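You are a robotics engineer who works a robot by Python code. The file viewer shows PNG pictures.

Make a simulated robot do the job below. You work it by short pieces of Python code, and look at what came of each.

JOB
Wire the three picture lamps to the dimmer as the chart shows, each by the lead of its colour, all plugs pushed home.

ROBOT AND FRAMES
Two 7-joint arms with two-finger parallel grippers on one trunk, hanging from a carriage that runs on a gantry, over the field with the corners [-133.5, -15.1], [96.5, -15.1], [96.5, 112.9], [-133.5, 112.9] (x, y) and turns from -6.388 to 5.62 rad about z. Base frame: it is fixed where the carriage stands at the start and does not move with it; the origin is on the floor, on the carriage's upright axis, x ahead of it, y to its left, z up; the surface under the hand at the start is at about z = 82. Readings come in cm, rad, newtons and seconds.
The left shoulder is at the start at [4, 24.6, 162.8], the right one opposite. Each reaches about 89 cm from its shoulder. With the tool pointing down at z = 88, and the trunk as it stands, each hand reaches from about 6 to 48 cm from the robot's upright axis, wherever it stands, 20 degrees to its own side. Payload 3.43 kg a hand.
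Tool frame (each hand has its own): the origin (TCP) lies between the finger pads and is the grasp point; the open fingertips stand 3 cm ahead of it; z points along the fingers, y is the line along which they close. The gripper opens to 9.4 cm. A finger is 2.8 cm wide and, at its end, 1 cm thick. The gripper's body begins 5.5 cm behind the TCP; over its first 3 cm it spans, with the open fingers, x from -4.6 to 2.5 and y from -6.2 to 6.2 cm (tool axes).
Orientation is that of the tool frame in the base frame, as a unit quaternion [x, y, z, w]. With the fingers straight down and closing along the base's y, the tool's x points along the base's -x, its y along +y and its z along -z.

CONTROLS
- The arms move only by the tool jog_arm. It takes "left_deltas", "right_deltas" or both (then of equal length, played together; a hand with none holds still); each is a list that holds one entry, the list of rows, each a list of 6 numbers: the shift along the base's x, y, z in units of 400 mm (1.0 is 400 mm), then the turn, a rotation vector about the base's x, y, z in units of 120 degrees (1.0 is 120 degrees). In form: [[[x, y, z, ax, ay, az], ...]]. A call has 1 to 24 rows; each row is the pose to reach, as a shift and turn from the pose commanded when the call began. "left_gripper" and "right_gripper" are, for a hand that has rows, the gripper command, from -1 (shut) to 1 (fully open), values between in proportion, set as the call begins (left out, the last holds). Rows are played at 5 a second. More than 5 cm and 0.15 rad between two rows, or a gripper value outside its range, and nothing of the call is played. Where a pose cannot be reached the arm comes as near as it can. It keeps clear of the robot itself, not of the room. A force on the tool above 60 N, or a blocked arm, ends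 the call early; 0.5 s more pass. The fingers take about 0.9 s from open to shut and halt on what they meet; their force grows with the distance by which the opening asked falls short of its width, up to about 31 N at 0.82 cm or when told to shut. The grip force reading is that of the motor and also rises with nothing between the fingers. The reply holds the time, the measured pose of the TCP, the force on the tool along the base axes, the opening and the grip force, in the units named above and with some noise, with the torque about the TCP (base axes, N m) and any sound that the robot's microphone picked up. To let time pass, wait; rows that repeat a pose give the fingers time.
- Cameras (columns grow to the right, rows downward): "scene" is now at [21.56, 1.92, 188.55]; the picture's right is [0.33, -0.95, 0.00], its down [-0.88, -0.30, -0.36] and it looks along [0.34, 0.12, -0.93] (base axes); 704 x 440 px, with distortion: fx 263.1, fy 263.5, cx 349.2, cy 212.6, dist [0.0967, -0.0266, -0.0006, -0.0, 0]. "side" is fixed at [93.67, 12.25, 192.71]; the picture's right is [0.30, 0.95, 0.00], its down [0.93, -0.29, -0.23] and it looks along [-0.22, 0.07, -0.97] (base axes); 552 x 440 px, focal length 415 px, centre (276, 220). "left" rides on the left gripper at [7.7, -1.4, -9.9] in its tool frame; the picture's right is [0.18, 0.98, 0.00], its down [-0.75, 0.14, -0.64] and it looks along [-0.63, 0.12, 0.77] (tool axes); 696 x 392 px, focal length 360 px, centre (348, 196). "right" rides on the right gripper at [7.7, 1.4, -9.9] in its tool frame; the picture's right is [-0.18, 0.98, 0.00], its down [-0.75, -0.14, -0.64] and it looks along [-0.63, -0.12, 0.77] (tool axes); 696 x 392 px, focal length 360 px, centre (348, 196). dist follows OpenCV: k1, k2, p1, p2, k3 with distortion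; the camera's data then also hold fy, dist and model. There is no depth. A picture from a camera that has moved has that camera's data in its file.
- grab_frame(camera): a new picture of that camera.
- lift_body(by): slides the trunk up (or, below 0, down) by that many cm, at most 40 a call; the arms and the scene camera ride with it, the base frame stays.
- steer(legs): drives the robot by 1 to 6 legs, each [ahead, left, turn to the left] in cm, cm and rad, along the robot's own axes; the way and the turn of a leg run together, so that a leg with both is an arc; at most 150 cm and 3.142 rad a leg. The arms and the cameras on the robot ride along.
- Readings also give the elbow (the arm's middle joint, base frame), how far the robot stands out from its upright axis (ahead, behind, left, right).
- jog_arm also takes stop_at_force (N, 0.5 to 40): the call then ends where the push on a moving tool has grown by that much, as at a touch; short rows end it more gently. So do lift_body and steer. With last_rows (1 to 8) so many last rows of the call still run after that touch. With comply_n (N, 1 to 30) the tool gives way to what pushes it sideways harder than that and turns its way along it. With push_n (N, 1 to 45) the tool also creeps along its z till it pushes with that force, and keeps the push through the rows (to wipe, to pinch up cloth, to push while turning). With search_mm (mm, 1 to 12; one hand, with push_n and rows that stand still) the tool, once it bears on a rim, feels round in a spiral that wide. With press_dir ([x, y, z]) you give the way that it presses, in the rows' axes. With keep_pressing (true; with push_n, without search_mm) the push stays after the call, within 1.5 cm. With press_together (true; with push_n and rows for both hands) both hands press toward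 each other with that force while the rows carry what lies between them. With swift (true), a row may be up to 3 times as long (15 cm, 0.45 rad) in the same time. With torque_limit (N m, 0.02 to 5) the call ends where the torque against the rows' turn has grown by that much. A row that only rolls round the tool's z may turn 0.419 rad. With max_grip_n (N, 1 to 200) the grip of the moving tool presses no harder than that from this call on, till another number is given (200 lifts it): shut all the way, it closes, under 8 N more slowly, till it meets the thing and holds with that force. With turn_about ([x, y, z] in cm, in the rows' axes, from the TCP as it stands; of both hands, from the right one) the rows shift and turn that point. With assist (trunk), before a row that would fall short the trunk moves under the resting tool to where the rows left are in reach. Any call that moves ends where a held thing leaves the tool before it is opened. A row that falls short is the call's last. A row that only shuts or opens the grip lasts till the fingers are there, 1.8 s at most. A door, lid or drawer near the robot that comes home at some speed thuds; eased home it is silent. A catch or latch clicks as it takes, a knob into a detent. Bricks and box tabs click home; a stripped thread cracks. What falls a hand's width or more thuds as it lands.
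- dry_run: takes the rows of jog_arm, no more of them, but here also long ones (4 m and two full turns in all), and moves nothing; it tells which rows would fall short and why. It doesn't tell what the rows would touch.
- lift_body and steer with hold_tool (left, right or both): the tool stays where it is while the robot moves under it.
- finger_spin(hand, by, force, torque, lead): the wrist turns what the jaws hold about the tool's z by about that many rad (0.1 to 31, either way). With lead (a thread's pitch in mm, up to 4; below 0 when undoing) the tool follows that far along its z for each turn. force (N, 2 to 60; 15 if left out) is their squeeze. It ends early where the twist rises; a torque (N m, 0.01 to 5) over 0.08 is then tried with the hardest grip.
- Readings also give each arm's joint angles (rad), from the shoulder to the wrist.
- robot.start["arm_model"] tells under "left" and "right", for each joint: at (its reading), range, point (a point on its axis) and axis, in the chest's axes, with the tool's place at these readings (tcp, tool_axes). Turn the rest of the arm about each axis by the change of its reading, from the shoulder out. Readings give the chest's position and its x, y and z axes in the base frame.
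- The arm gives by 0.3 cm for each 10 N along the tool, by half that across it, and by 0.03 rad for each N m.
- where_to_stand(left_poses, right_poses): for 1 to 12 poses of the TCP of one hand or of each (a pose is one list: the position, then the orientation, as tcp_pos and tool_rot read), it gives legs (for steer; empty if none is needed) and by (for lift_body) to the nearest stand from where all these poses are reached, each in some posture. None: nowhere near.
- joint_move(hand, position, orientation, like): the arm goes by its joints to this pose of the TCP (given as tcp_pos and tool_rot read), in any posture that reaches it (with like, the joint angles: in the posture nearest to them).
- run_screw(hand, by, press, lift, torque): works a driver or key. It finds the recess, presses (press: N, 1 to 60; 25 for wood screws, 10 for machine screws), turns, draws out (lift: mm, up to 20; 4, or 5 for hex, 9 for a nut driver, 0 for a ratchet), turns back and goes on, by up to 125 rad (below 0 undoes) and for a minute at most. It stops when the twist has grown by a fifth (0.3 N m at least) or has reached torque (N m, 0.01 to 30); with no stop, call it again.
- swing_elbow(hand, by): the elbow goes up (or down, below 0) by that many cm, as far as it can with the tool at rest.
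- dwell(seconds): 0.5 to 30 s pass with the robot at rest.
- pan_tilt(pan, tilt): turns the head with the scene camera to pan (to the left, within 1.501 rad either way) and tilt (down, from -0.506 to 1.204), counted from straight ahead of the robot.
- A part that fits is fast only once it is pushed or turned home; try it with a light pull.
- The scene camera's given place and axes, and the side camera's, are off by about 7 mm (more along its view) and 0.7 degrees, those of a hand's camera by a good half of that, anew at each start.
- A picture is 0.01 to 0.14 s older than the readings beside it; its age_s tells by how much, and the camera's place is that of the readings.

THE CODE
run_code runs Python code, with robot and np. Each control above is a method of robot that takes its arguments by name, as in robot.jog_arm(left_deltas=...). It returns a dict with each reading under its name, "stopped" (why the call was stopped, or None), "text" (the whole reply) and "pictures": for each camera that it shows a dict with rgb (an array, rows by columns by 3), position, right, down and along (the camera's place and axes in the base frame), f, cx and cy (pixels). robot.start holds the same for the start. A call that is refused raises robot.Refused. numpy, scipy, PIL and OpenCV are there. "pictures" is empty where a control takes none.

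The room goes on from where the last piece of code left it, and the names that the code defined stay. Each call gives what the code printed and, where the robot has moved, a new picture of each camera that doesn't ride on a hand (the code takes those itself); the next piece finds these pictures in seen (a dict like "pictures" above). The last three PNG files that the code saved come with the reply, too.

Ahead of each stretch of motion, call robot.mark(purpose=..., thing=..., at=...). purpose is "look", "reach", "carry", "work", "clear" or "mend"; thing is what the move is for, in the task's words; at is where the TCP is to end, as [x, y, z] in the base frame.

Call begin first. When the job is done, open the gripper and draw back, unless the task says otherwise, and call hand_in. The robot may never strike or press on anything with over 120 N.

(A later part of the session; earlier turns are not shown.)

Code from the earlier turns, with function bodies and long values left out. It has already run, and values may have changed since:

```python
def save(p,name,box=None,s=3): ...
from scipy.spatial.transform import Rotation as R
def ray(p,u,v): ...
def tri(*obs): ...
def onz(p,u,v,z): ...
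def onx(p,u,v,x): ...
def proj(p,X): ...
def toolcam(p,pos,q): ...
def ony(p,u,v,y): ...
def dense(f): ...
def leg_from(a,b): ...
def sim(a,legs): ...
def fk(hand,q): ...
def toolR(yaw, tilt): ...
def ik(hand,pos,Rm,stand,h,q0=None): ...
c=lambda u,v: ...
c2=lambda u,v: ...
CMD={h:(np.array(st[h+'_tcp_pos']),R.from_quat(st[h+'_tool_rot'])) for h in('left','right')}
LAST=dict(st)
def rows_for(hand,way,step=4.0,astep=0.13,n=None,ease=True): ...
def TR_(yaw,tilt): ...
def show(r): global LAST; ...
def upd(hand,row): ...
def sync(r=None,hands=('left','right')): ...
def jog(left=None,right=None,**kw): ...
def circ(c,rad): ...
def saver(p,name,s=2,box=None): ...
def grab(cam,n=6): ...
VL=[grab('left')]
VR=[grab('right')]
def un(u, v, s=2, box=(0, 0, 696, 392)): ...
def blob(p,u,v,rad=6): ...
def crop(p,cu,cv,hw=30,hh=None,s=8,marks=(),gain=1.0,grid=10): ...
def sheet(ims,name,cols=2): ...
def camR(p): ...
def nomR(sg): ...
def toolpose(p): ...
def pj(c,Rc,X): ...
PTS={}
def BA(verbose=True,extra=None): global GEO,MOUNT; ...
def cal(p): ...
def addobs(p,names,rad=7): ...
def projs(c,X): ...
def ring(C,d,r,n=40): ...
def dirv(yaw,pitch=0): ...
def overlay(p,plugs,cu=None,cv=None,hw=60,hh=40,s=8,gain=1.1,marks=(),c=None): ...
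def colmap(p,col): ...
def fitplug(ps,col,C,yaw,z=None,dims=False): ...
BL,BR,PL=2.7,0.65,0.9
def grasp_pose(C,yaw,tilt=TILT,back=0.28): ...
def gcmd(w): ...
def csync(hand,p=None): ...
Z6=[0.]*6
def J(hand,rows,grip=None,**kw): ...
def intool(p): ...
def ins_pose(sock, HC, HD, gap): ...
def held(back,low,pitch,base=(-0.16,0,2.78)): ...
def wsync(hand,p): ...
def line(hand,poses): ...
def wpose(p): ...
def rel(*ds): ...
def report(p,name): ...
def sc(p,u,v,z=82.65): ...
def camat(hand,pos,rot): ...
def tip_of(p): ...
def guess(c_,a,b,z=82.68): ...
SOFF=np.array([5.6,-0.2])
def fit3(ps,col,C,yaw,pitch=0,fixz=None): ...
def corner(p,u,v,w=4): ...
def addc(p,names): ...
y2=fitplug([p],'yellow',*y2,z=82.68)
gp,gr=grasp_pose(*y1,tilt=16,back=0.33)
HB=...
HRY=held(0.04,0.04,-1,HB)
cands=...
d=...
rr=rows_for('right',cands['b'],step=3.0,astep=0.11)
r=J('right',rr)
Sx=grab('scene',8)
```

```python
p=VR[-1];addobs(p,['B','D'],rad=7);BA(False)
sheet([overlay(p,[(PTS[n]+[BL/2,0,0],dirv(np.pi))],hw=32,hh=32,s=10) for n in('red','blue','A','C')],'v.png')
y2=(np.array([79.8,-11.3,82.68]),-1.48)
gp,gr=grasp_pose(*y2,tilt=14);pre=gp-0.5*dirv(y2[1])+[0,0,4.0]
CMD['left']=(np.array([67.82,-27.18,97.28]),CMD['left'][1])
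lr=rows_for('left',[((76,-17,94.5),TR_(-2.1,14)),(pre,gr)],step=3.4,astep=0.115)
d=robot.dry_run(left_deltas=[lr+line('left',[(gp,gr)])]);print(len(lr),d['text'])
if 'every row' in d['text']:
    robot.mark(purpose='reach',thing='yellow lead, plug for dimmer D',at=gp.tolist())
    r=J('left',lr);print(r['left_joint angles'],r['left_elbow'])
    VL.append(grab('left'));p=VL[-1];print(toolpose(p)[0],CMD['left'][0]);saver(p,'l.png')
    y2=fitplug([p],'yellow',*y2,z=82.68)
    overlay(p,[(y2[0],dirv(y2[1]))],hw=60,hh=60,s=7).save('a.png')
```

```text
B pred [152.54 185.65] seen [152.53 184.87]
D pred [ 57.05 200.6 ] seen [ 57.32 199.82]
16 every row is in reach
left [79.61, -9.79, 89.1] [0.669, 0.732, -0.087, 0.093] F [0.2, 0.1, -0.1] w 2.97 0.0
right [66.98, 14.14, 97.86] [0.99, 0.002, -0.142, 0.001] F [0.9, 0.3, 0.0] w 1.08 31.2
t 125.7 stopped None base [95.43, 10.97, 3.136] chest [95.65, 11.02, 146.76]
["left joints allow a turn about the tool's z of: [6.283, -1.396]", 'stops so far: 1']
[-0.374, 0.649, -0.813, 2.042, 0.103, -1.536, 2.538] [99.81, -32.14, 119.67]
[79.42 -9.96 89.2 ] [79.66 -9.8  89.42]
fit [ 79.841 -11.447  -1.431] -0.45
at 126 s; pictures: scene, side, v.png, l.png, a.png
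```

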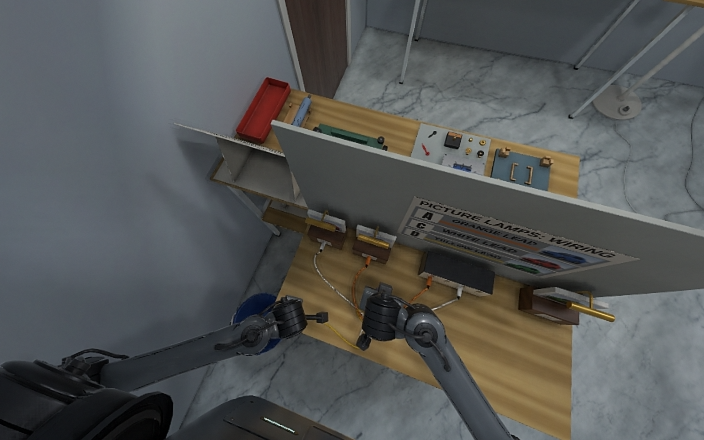

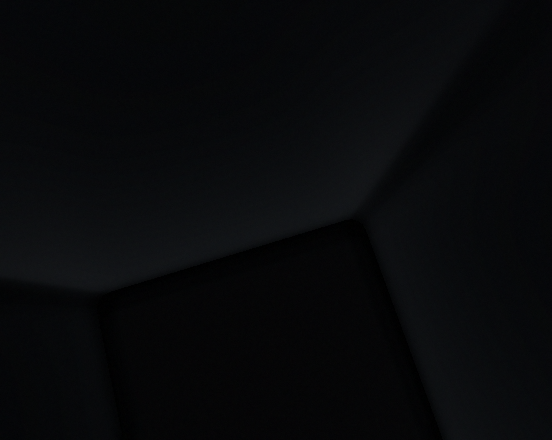

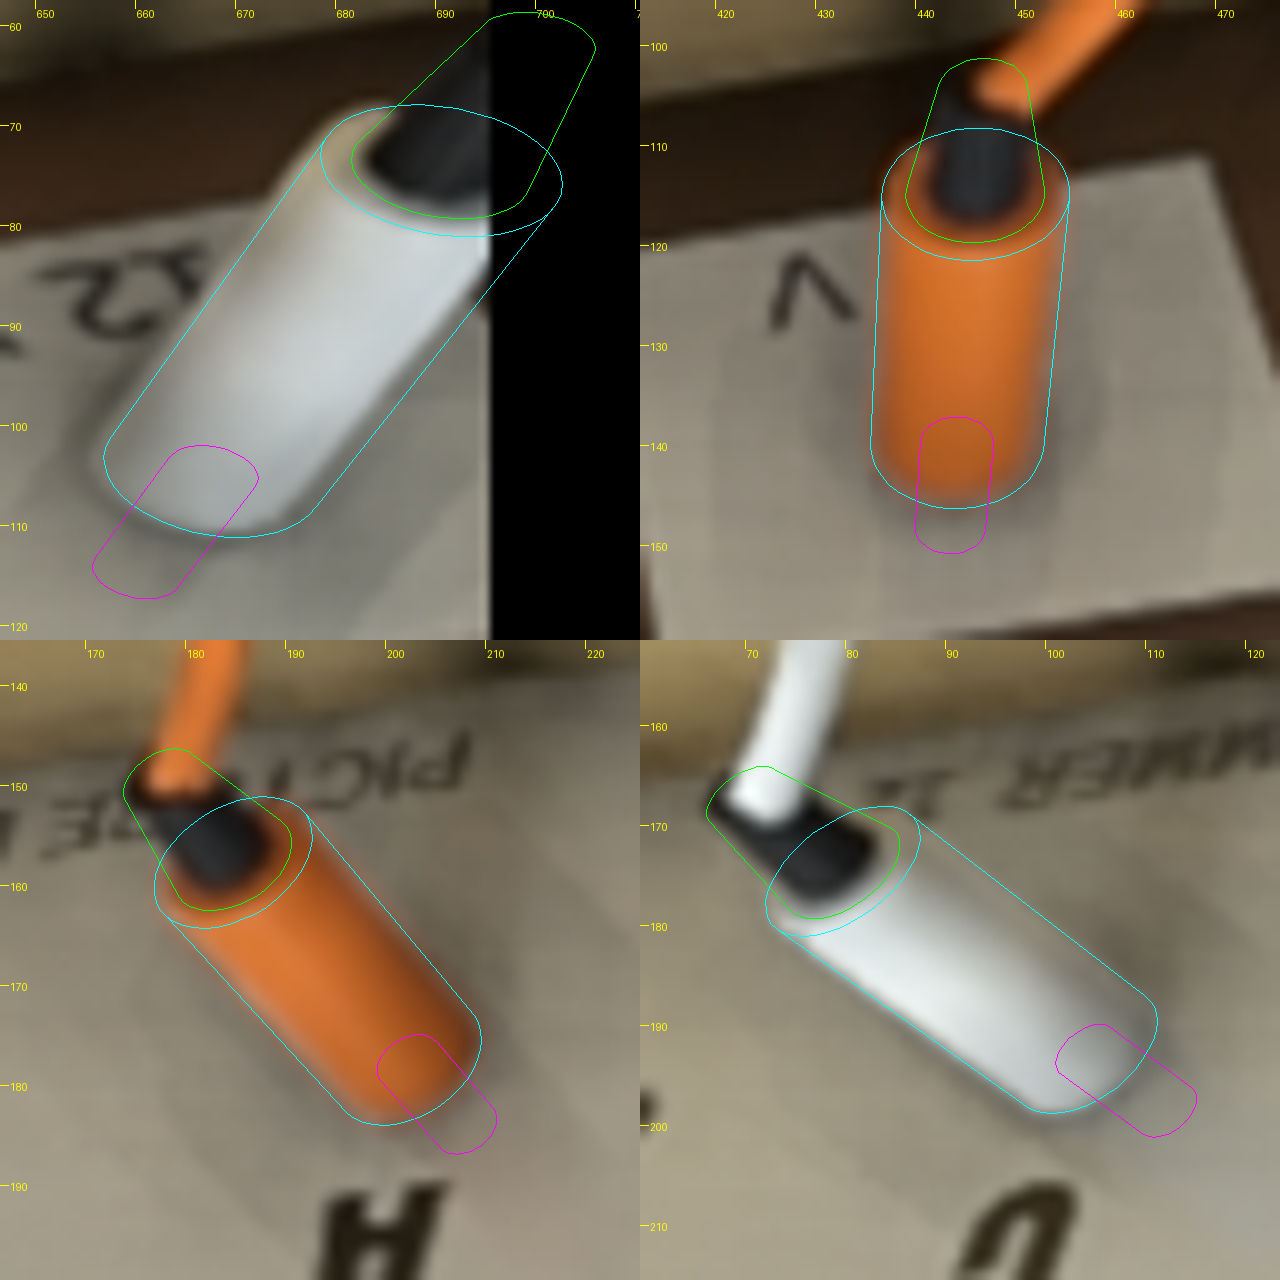

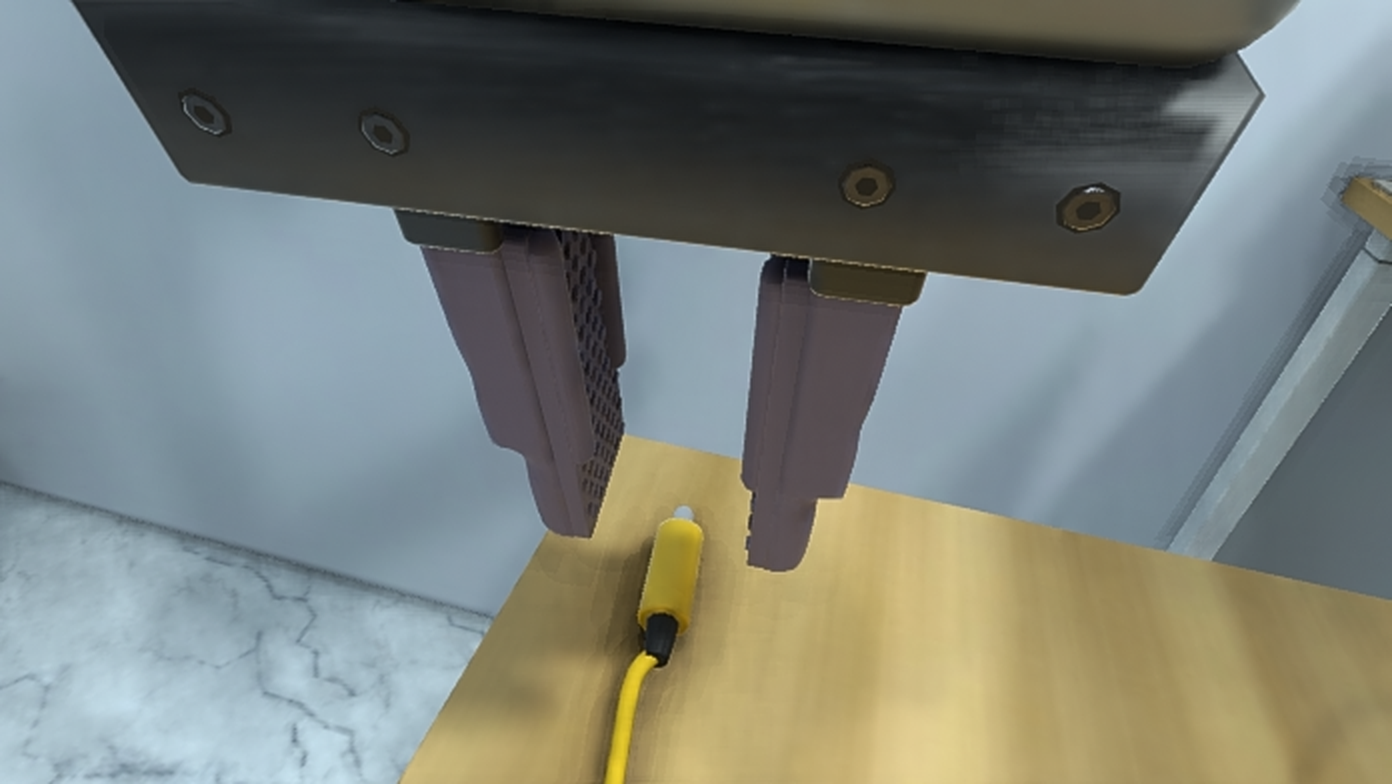

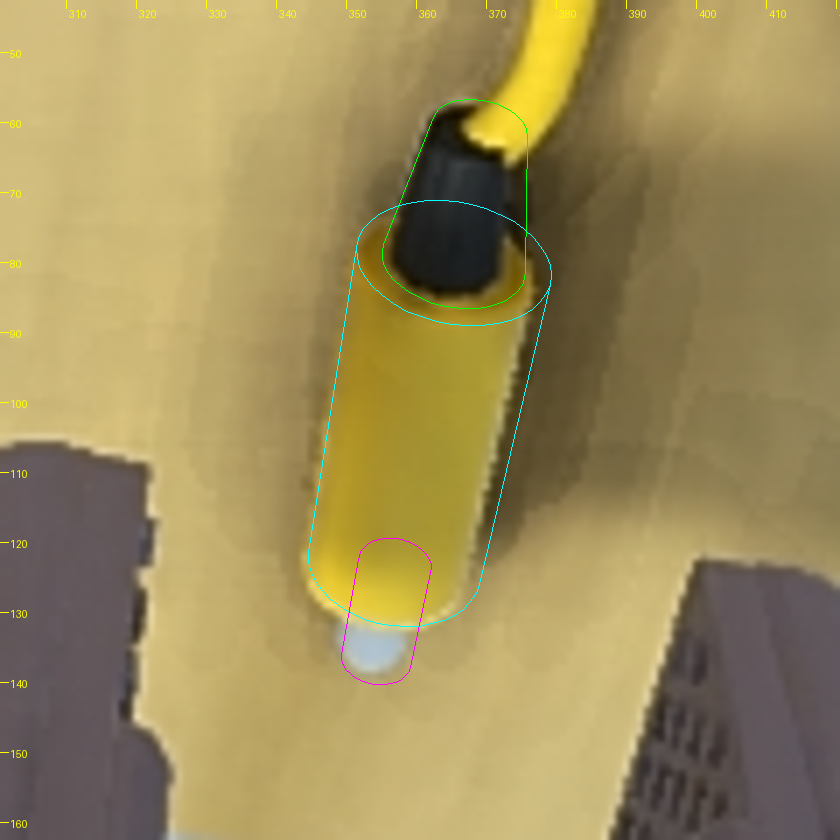

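```python
y2=(np.array([79.82,-11.42,82.68]),-1.44)
CMD['left']=(CMD['left'][0]+[-0.05,-0.04,-0.12],CMD['left'][1])
gp,gr=grasp_pose(*y2,tilt=14,back=0.35)
r=J('left',rows_for('left',[(gp+[0,0.1,1.6],gr),(gp,gr)],n=6),stop_at_force=5)
p=grab('left');ta=(toolpose(p)[0]+r['left_tcp_pos'])/2;print(ta,gp)
HB=toolpose(p)[1].T@(y2[0]-ta);print(HB)
if not r['stopped'] and abs(ta[2]-gp[2])<0.16 and abs(HB[1])<0.35 and -0.6<HB[0]<-0.15:
    r=J('left',[Z6],grip=-1)
    p=grab('left');t0,Rt=toolpose(p);print(t0,gp);G=p
    t0=(t0+np.array(r['left_tcp_pos'])+ta)/3
    HB=Rt.T@(y2[0]-t0);print(HB,Rt.T@dirv(y2[1]))
HB[1]=0
HC,HD=held(0,0,1,HB)
overlay(p,[(HC,HD)],hw=60,hh=60,s=8,gain=1.3,c=intool(p)).save('a.png')
```

```text
left [79.7, -10.26, 85.36] [0.654, 0.746, -0.084, 0.092] F [-0.1, -0.1, -0.3] w 2.97 0.1
right [66.99, 14.17, 97.86] [0.99, 0.001, -0.142, 0.001] F [0.0, 0.5, 0.6] w 1.08 31.5
t 127.7 stopped None base [95.43, 10.98, 3.136] chest [95.66, 11.04, 146.76]
["left joints allow a turn about the tool's z of: [6.283, -2.094]", 'stops so far: 1']
[ 79.73 -10.26  85.37] [ 79.68 -10.35  85.42]
[-0.47 -0.05  2.89]
left [79.7, -10.26, 85.36] [0.654, 0.746, -0.084, 0.092] F [-0.1, -0.7, -0.4] w 1.11 31.3
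right [66.99, 14.17, 97.86] [0.99, 0.001, -0.142, 0.001] F [-1.5, 0.0, -0.3] w 1.08 30.4
t 128.4 stopped None base [95.43, 10.97, 3.136] chest [95.66, 11.04, 146.75]
["left joints allow a turn about the tool's z of: [6.283, -2.094]", 'stops so far: 1']
[ 79.75 -10.24  85.37] [ 79.68 -10.35  85.42]
[-0.47 -0.05  2.89] [-0.97  0.    0.25]
at 128 s; pictures: scene, side, a.png
```

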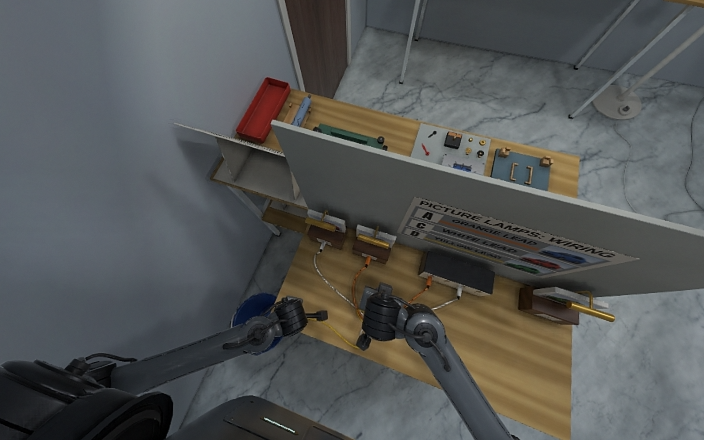

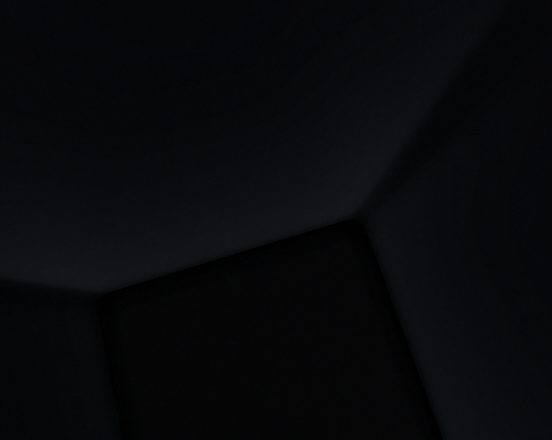

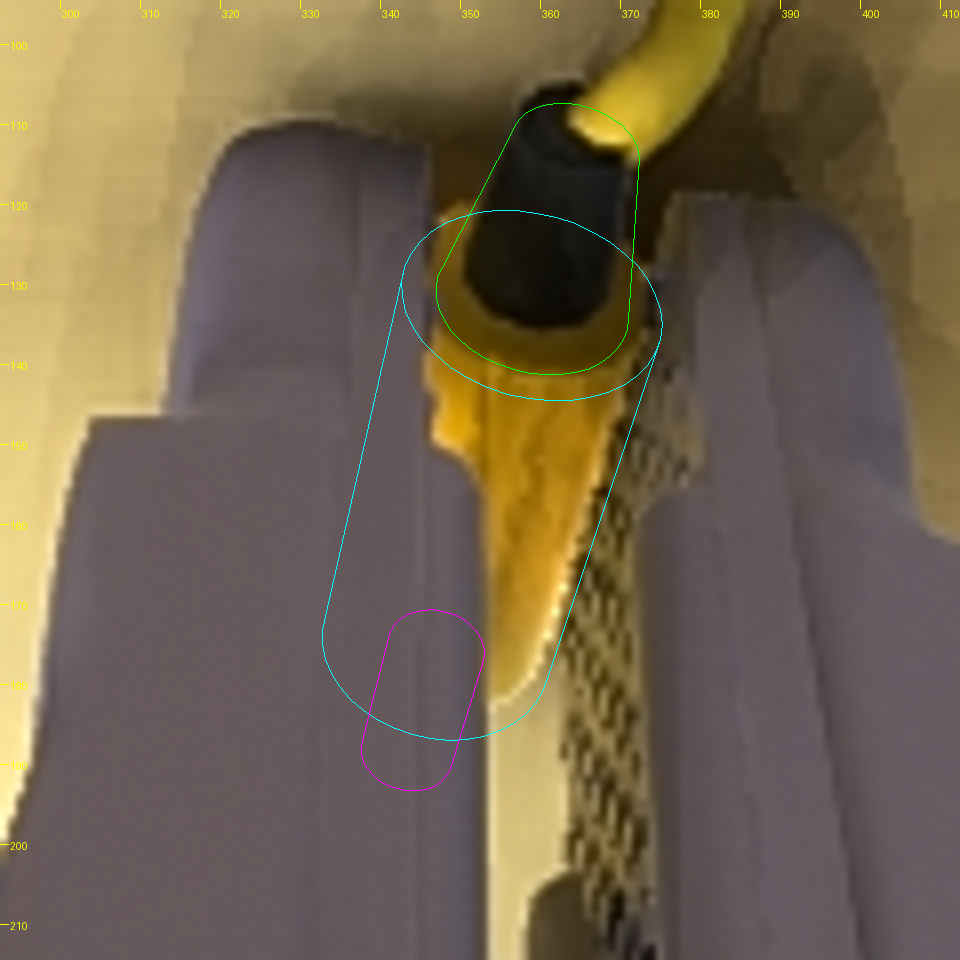

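```python
HLY=held(0,0.03,1,(-0.33,0,2.9))
lr=rows_for('left',[(gp+[-0.3,-2,6],gr),((76,-13,100),TR_(-2.1,14)),((70,-9,104),TR_(np.pi,14))],step=3.0,astep=0.11)
rr=rows_for('right',[((69,10,101),TR_(np.pi,16)),((70,11,104),TR_(np.pi,16))],n=len(lr))
d=robot.dry_run(left_deltas=[lr],right_deltas=[rr]);print(len(lr),d['text'])
if 'every row' in d['text']:
    robot.mark(purpose='carry',thing='yellow lead, to dimmer D and the green car lamp',at=[70,-9,104])
    r=jog(lr,rr);print(r['stands out'],r['left_elbow'],r['right_elbow'],r['left_joint angles'],r['right_joint angles'])
    Sx=grab('scene',8);save(Sx,'s.png',(260,220,540,400),5)
    saver(grab('left'),'l.png');saver(grab('right'),'r.png')
```

```text
19 every row is in reach
left [70.15, -8.87, 103.96] [0.992, 0.0, -0.123, -0.001] F [-0.6, 0.8, 0.1] w 1.09 31.3
right [70.07, 10.95, 104.0] [0.99, 0.001, -0.142, 0.001] F [-0.5, -0.6, 0.2] w 1.08 30.8
t 132.6 stopped None base [95.43, 10.97, 3.136] chest [95.67, 11.02, 146.73]
["left joints allow a turn about the tool's z of: [3.316, -2.793]", "right joints allow a turn about the tool's z of: [2.094, -1.047]", 'stops so far: 1']
[28.3, 20.7, 37.0, 35.7] [108.65, -19.88, 118.61] [93.23, 38.69, 113.06] [-0.641, 0.197, -0.148, 2.442, -0.284, -1.538, 0.534] [-0.112, 0.161, -0.813, 2.14, -0.799, -1.822, 1.587]
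at 133 s; pictures: scene, side, s.png, l.png, r.png
```

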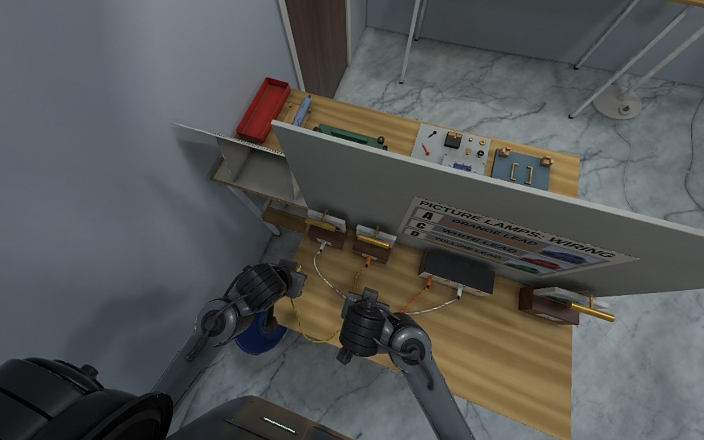

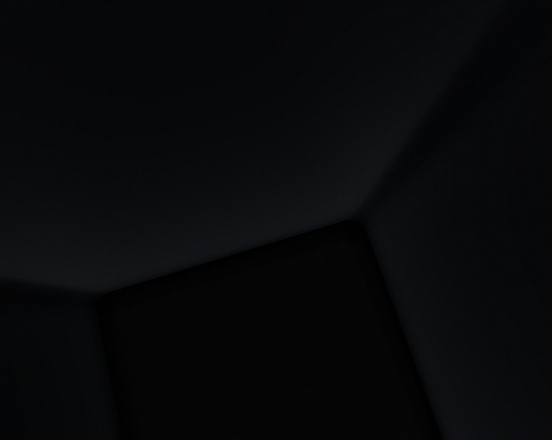

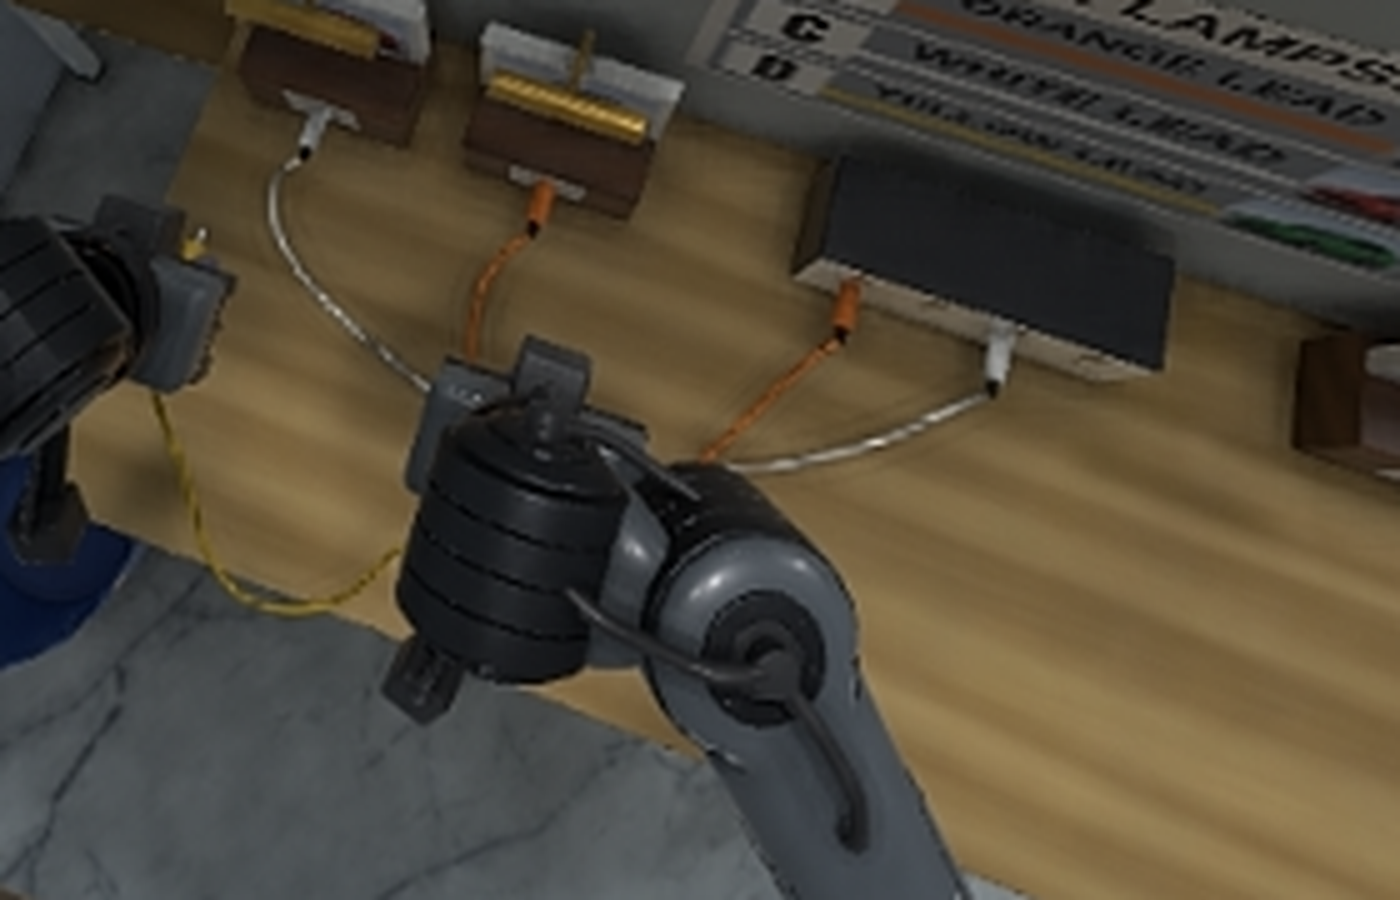

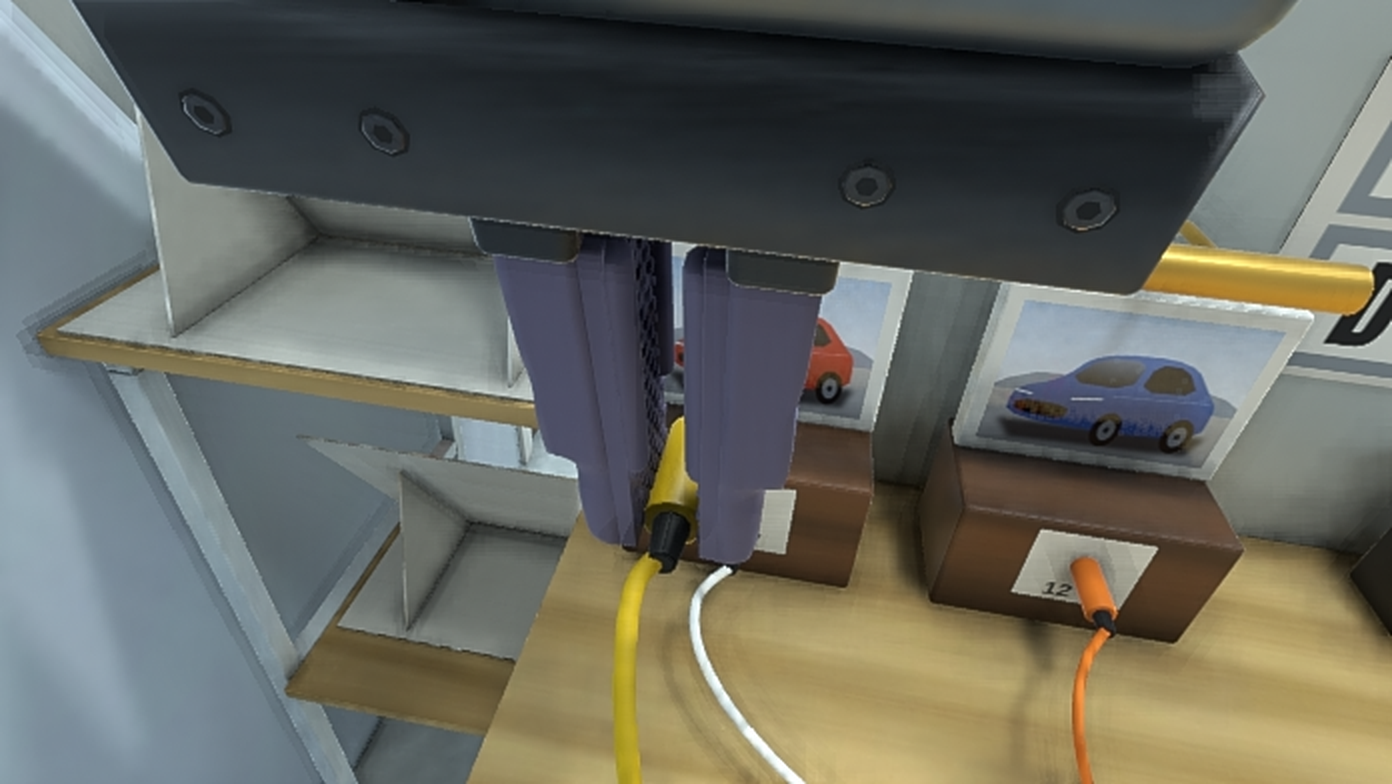

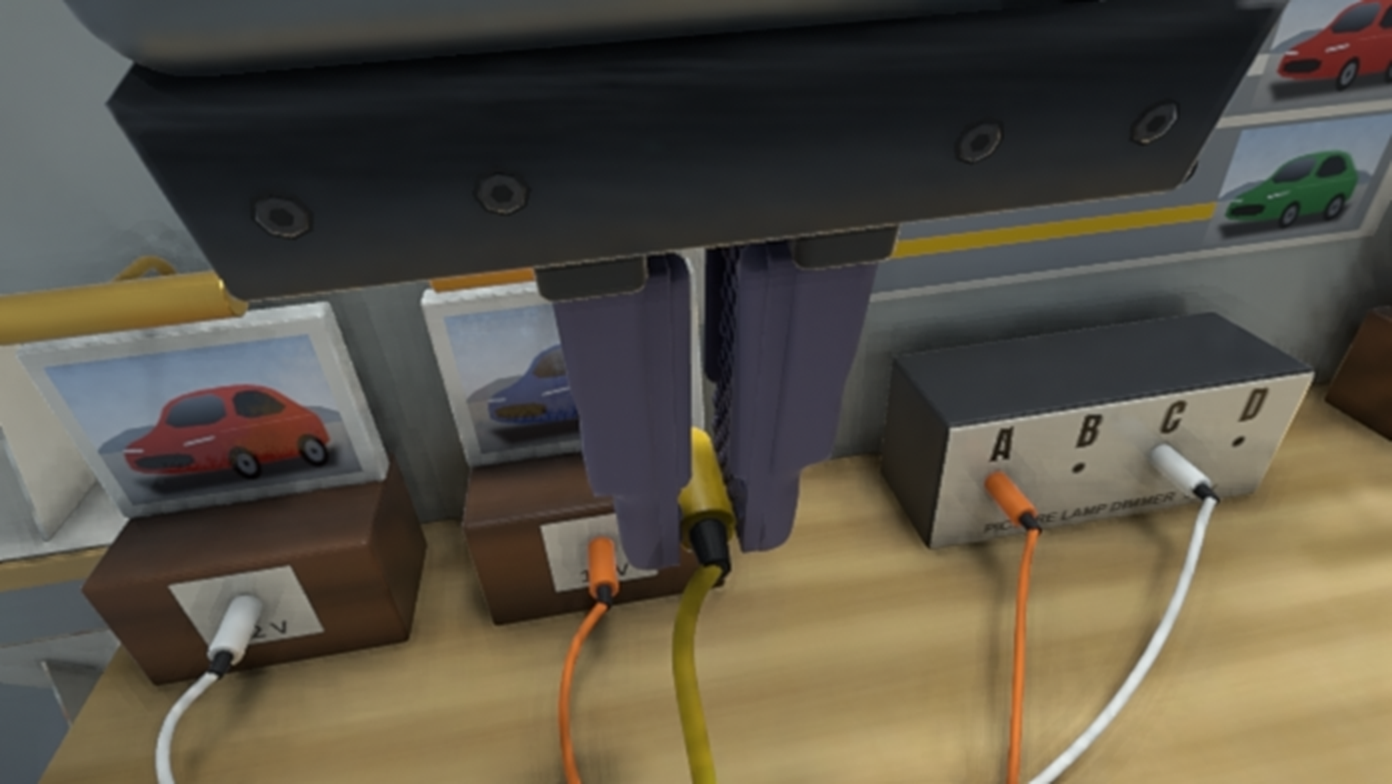

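```python
b=tuple(r['robot x, y, heading']);lg=leg_from(b,(95.4,56,b[2]));print(lg)
robot.mark(purpose='carry',thing='yellow lead, to dimmer D and the green car lamp',at=[70,56,104])
r=robot.steer(legs=[lg]);show(r)
VL.append(grab('left'));VR.append(grab('right'))
for h,v in(('left',VL[-1]),('right',VR[-1])):
    t0,Rt=toolpose(v);CMD[h]=((t0+r[h+'_tcp_pos'])/2,R.concatenate([R.from_matrix(Rt),R.from_quat(r[h+'_tool_rot'])]).mean());print(h,t0)
saver(VL[-1],'l.png');saver(VR[-1],'r.png')
Sx=grab('scene',8);save(Sx,'s.png',(130,170,480,400),4)
```

```text
[0.28183540916724964, -45.02912800401691, 0.0]
left [70.05, 36.47, 103.89] [0.992, 0.004, -0.124, -0.001] F [-0.6, 0.5, 0.3] w 1.09 30.9
right [69.79, 56.35, 103.98] [0.99, 0.005, -0.141, 0.001] F [0.8, 1.2, -1.1] w 1.08 31.2
t 135.6 stopped None base [95.28, 56.55, -3.137] chest [95.34, 56.55, 146.7]
['stops so far: 1']
left [ 70.08  36.66 103.9 ]
right [ 69.81  56.37 104.04]
at 136 s; pictures: scene, side, l.png, r.png, s.png
```

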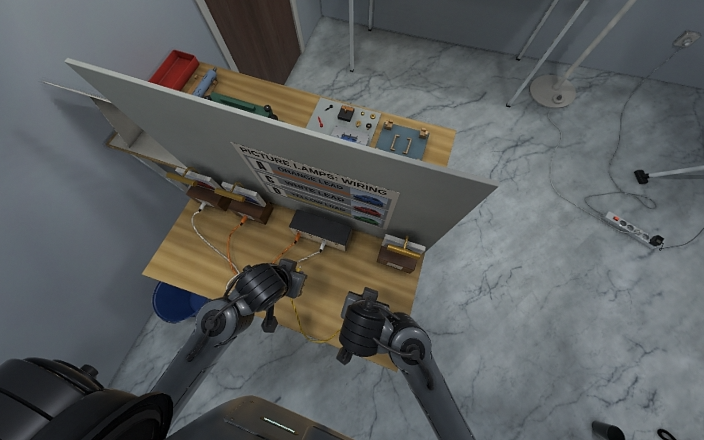

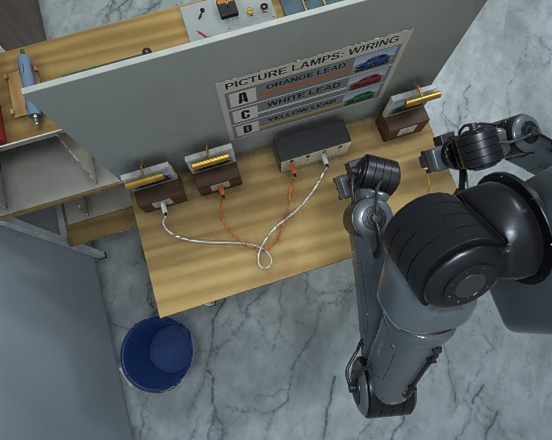

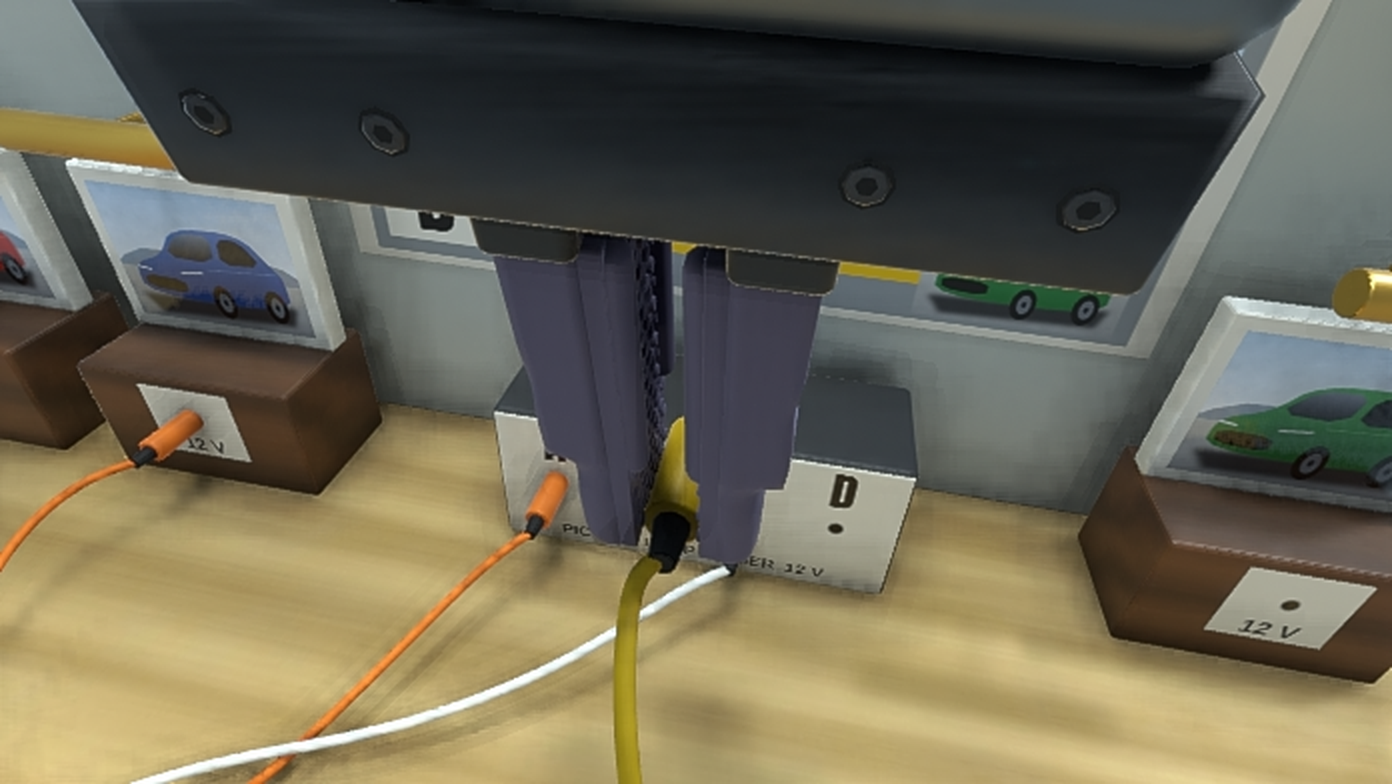

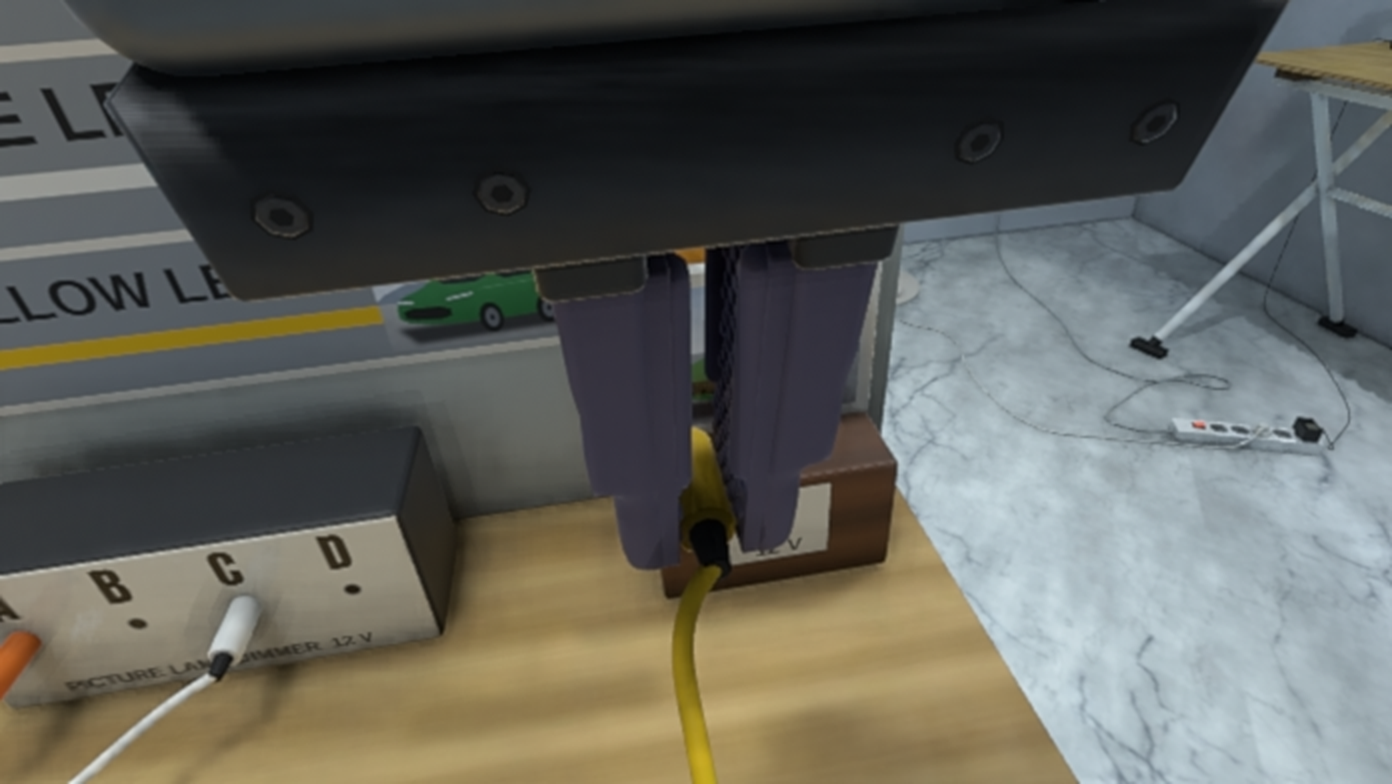

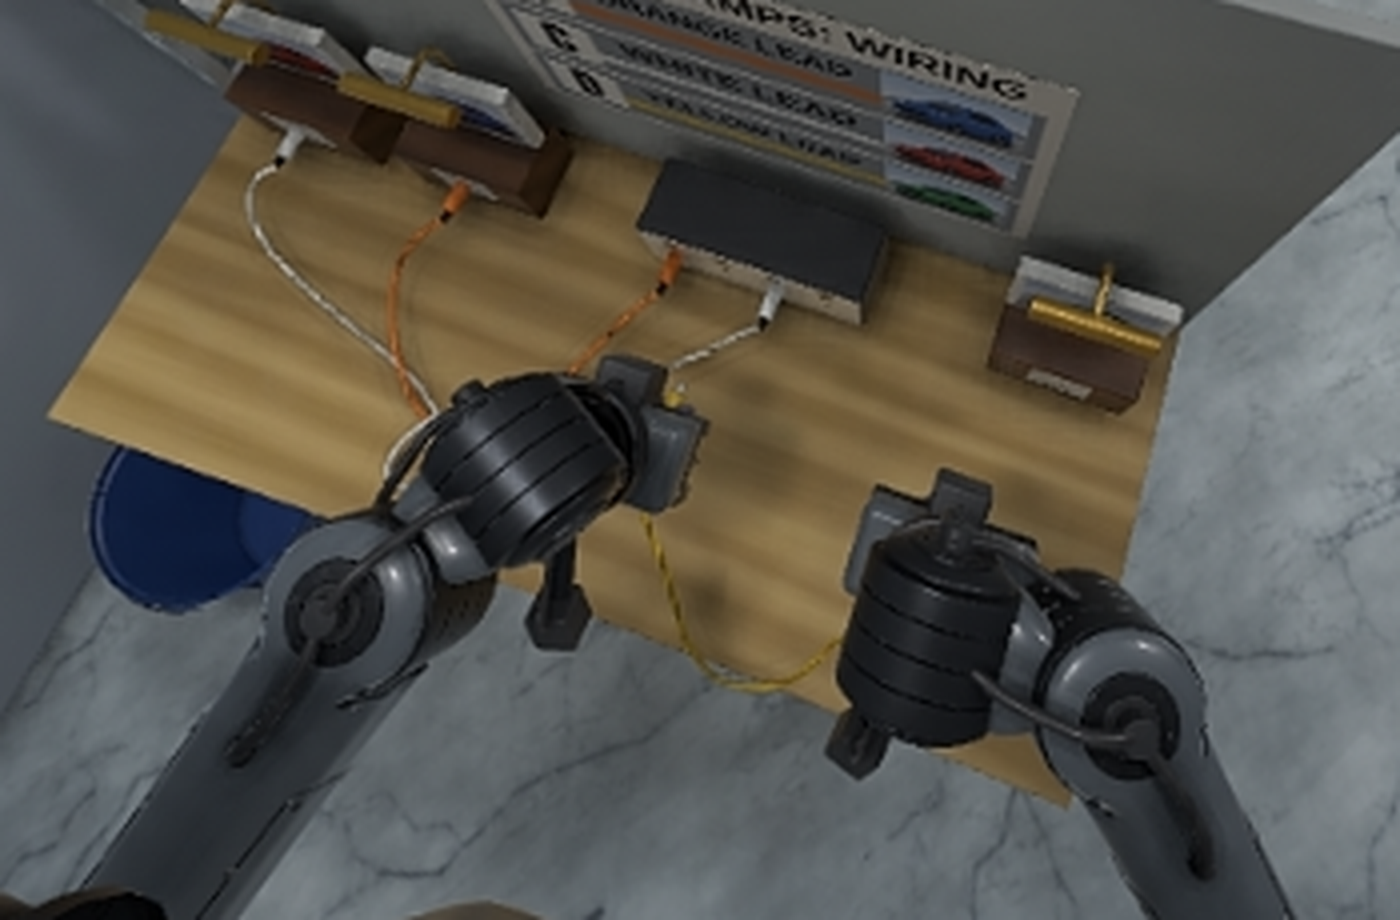

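```python
addobs(VL[-1],['D','green'],rad=7);addobs(VR[-1],['B','D'],rad=7)
for n,off in(('gTR',(0,2.54,1.91)),('gBR',(0,2.54,-2.49)),('gTL',(0,-2.54,1.91)),('gBL',(0,-2.54,-2.49))):PTS[n]=PTS['green']+off
addc(VL[-1],['gTR','gBR','gTL','gBL']);addc(VR[0],['gTR','gBR','gTL','gBL']);addc(VR[2],['gTR','gBR','gTL','gBL']);addc(VR[-1],['gTR','gBR'])
BA()
ipl,irl=ins_pose(PTS['D'],*HLY,1.0);ipr,irr=ins_pose(PTS['green'],*HRY,1.0);print(ipl,ipr)
n=11
lr=rows_for('left',[((63.5,41.6,92.5),irl),(ipl,irl)],n=n);rr=rows_for('right',[((63.5,61.6,92.5),irr),(ipr,irr)],n=n)
lr+=[lr[-1]];rr+=[rr[-1]]
d=robot.dry_run(left_deltas=[lr],right_deltas=[rr]);print(d['text'])
sheet([overlay(VL[-1],[HLY],hw=50,hh=55,s=7,gain=1.4,c=intool(VL[-1])),overlay(VR[-1],[HRY],hw=50,hh=55,s=7,gain=1.4,c=intool(VR[-1]))],'a.png')
```

```text
D pred [277.99 128.21] seen [277.69 127.13]
green pred [50.01 89.62] seen [50.3  88.71]
B pred [627.13  79.69] seen [626.58  79.59]
D pred [519.6   96.85] seen [519.19  96.78]
gTR [ 5.35 98.31] [ 6.7  97.41]
gBR [34.81 67.42] [35.89 66.71]
gTL [ 69.84 109.01] [ 69.56 108.15]
gBL [93.78 77.85] [93.75 76.73]
gTR [309.34  87.8 ] [309.68  88.4 ]
gBR [310.25  66.17] [310.68  66.11]
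gTL [352.24  77.95] [351.91  78.36]
gBL [350.5   56.53] [350.13  56.48]
gTR [  7.19 248.74] [  7.51 249.15]
gBR [ 29.03 213.35] [ 29.74 212.74]
gTL [ 51.26 242.23] [ 50.81 242.88]
gBL [ 70.36 206.73] [ 70.4  206.46]
gTR [280.37 149.83] [280.33 150.34]
gBR [282.5  116.93] [282.48 116.56]
cost 89.0 mountL [ 0.01 -0.24  0.01] [0.28 0.12 0.15] mountR [ 0.12  0.04 -0.02] [-0.02 -0.42 -0.07] geo [ 1.38  2.98  0.05  2.43 -6.34  3.92  2.16]
rms px finger 0.59 screws 0.45 pts 0.14 max 0.38
red [55.28 -8.09 86.52] [0.05 0.04 0.07]
blue [55.25  7.89 86.53] [0.06 0.04 0.09]
A [55.2  27.98 86.51] [0.08 0.03 0.1 ]
B [55.12 32.6  86.41] [0.05 0.02 0.07]
C [55.13 37.21 86.41] [0.05 0.03 0.07]
D [55.12 41.83 86.41] [0.05 0.03 0.07]
green [55.14 61.9  86.47] [0.07 0.05 0.09]
redTR [55.27 -5.56 88.42] [0.04 0.03 0.07]
redBR [55.26 -5.58 84.02] [0.04 0.03 0.07]
gTR [55.09 64.42 88.38] [0.07 0.05 0.09]
gBR [55.11 64.42 83.91] [0.08 0.05 0.1 ]
gTL [55.13 59.4  88.42] [0.07 0.05 0.09]
gBL [55.12 59.41 83.92] [0.08 0.05 0.1 ]
[59.49 41.83 89.17] [59.6  61.9  89.31]
every row is in reach
at 136 s; pictures: scene, side, a.png
```

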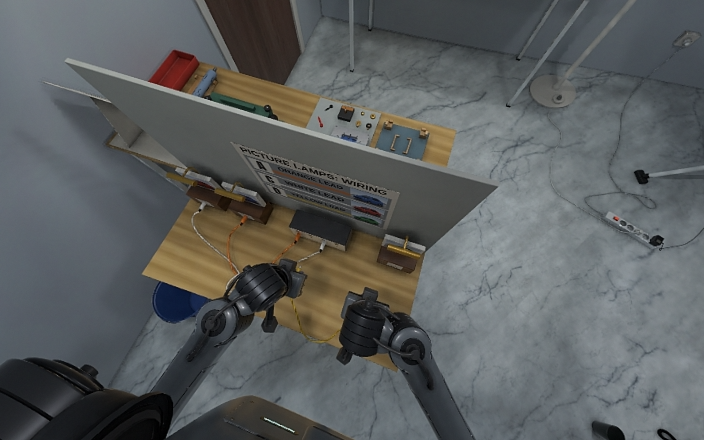

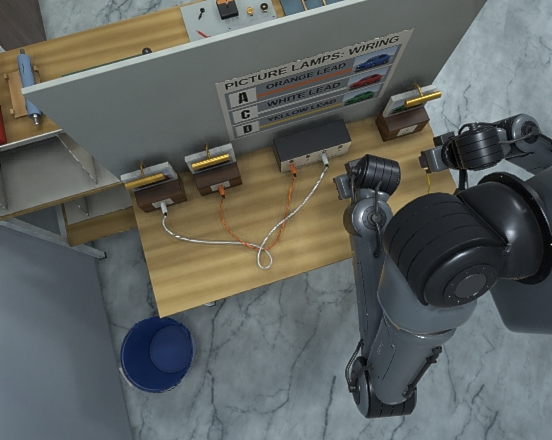

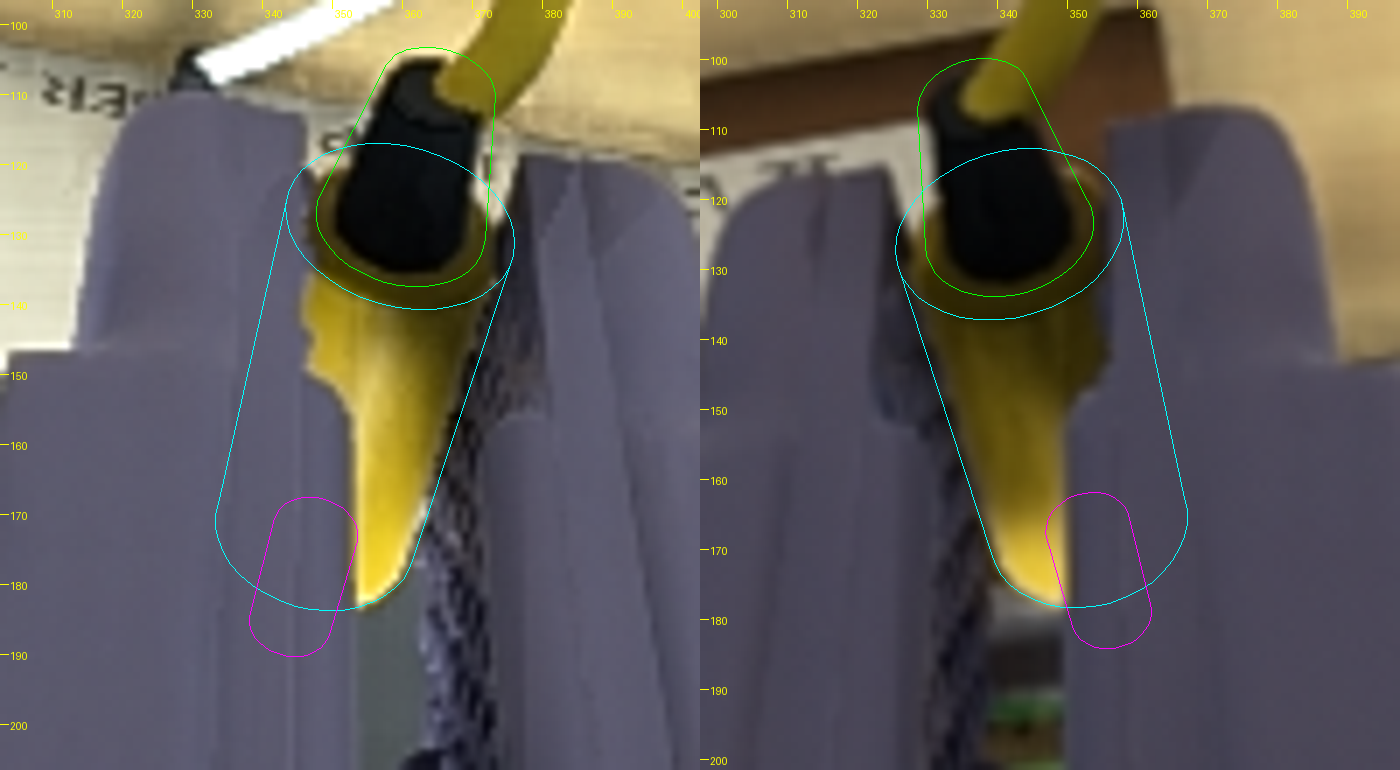

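```python
robot.mark(purpose='carry',thing='yellow lead, to dimmer D and the green car lamp',at=ipl.tolist())
r=jog(lr,rr)
VL.append(grab('left'));VR.append(grab('right'))
saver(VL[-1],'l.png');saver(VR[-1],'r.png')
HC,HD=HLY;report(VL[-1],'D');HC,HD=HRY;report(VR[-1],'green')
print([(n,proj(cal(VL[-1]),PTS[n])) for n in('B','gTL','gBL')],[(n,proj(cal(VR[-1]),PTS[n])) for n in('gTL','gBL','gTR','gBR','D')])
```

```text
left [59.46, 41.96, 89.36] [0.993, 0.0, -0.122, -0.001] F [-0.5, 0.1, 0.3] w 1.09 31.0
right [59.54, 61.98, 89.12] [0.991, 0.0, -0.137, 0.001] F [0.6, 0.0, 0.6] w 1.08 30.6
t 138.3 stopped None base [95.28, 56.59, -3.137] chest [95.27, 56.54, 146.7]
["left joints allow a turn about the tool's z of: [5.934, -2.443]", "right joints allow a turn about the tool's z of: [3.316, -6.283]", 'stops so far: 1']
tcp [59.53 42.05 89.36] cmd [59.49 41.83 89.17] tip [56.15 42.06 86.61] D [55.12 41.83 86.41] dir [-1.  0.  0.]
tcp [59.49 61.89 89.27] cmd [59.6  61.9  89.31] tip [56.04 61.89 86.43] green [55.14 61.9  86.47] dir [-1.  0. -0.]
[('B', array([517.77, 220.74])), ('gTL', array([-78.27, 173.12])), ('gBL', array([ -8.59, 102.1 ]))] [('gTL', array([415.95, 217.88])), ('gBL', array([402.07, 144.65])), ('gTR', array([309.58, 231.9 ])), ('gBR', array([310.02, 159.25])), ('D', array([816.63, 123.07]))]
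at 138 s; pictures: scene, side, l.png, r.png
```

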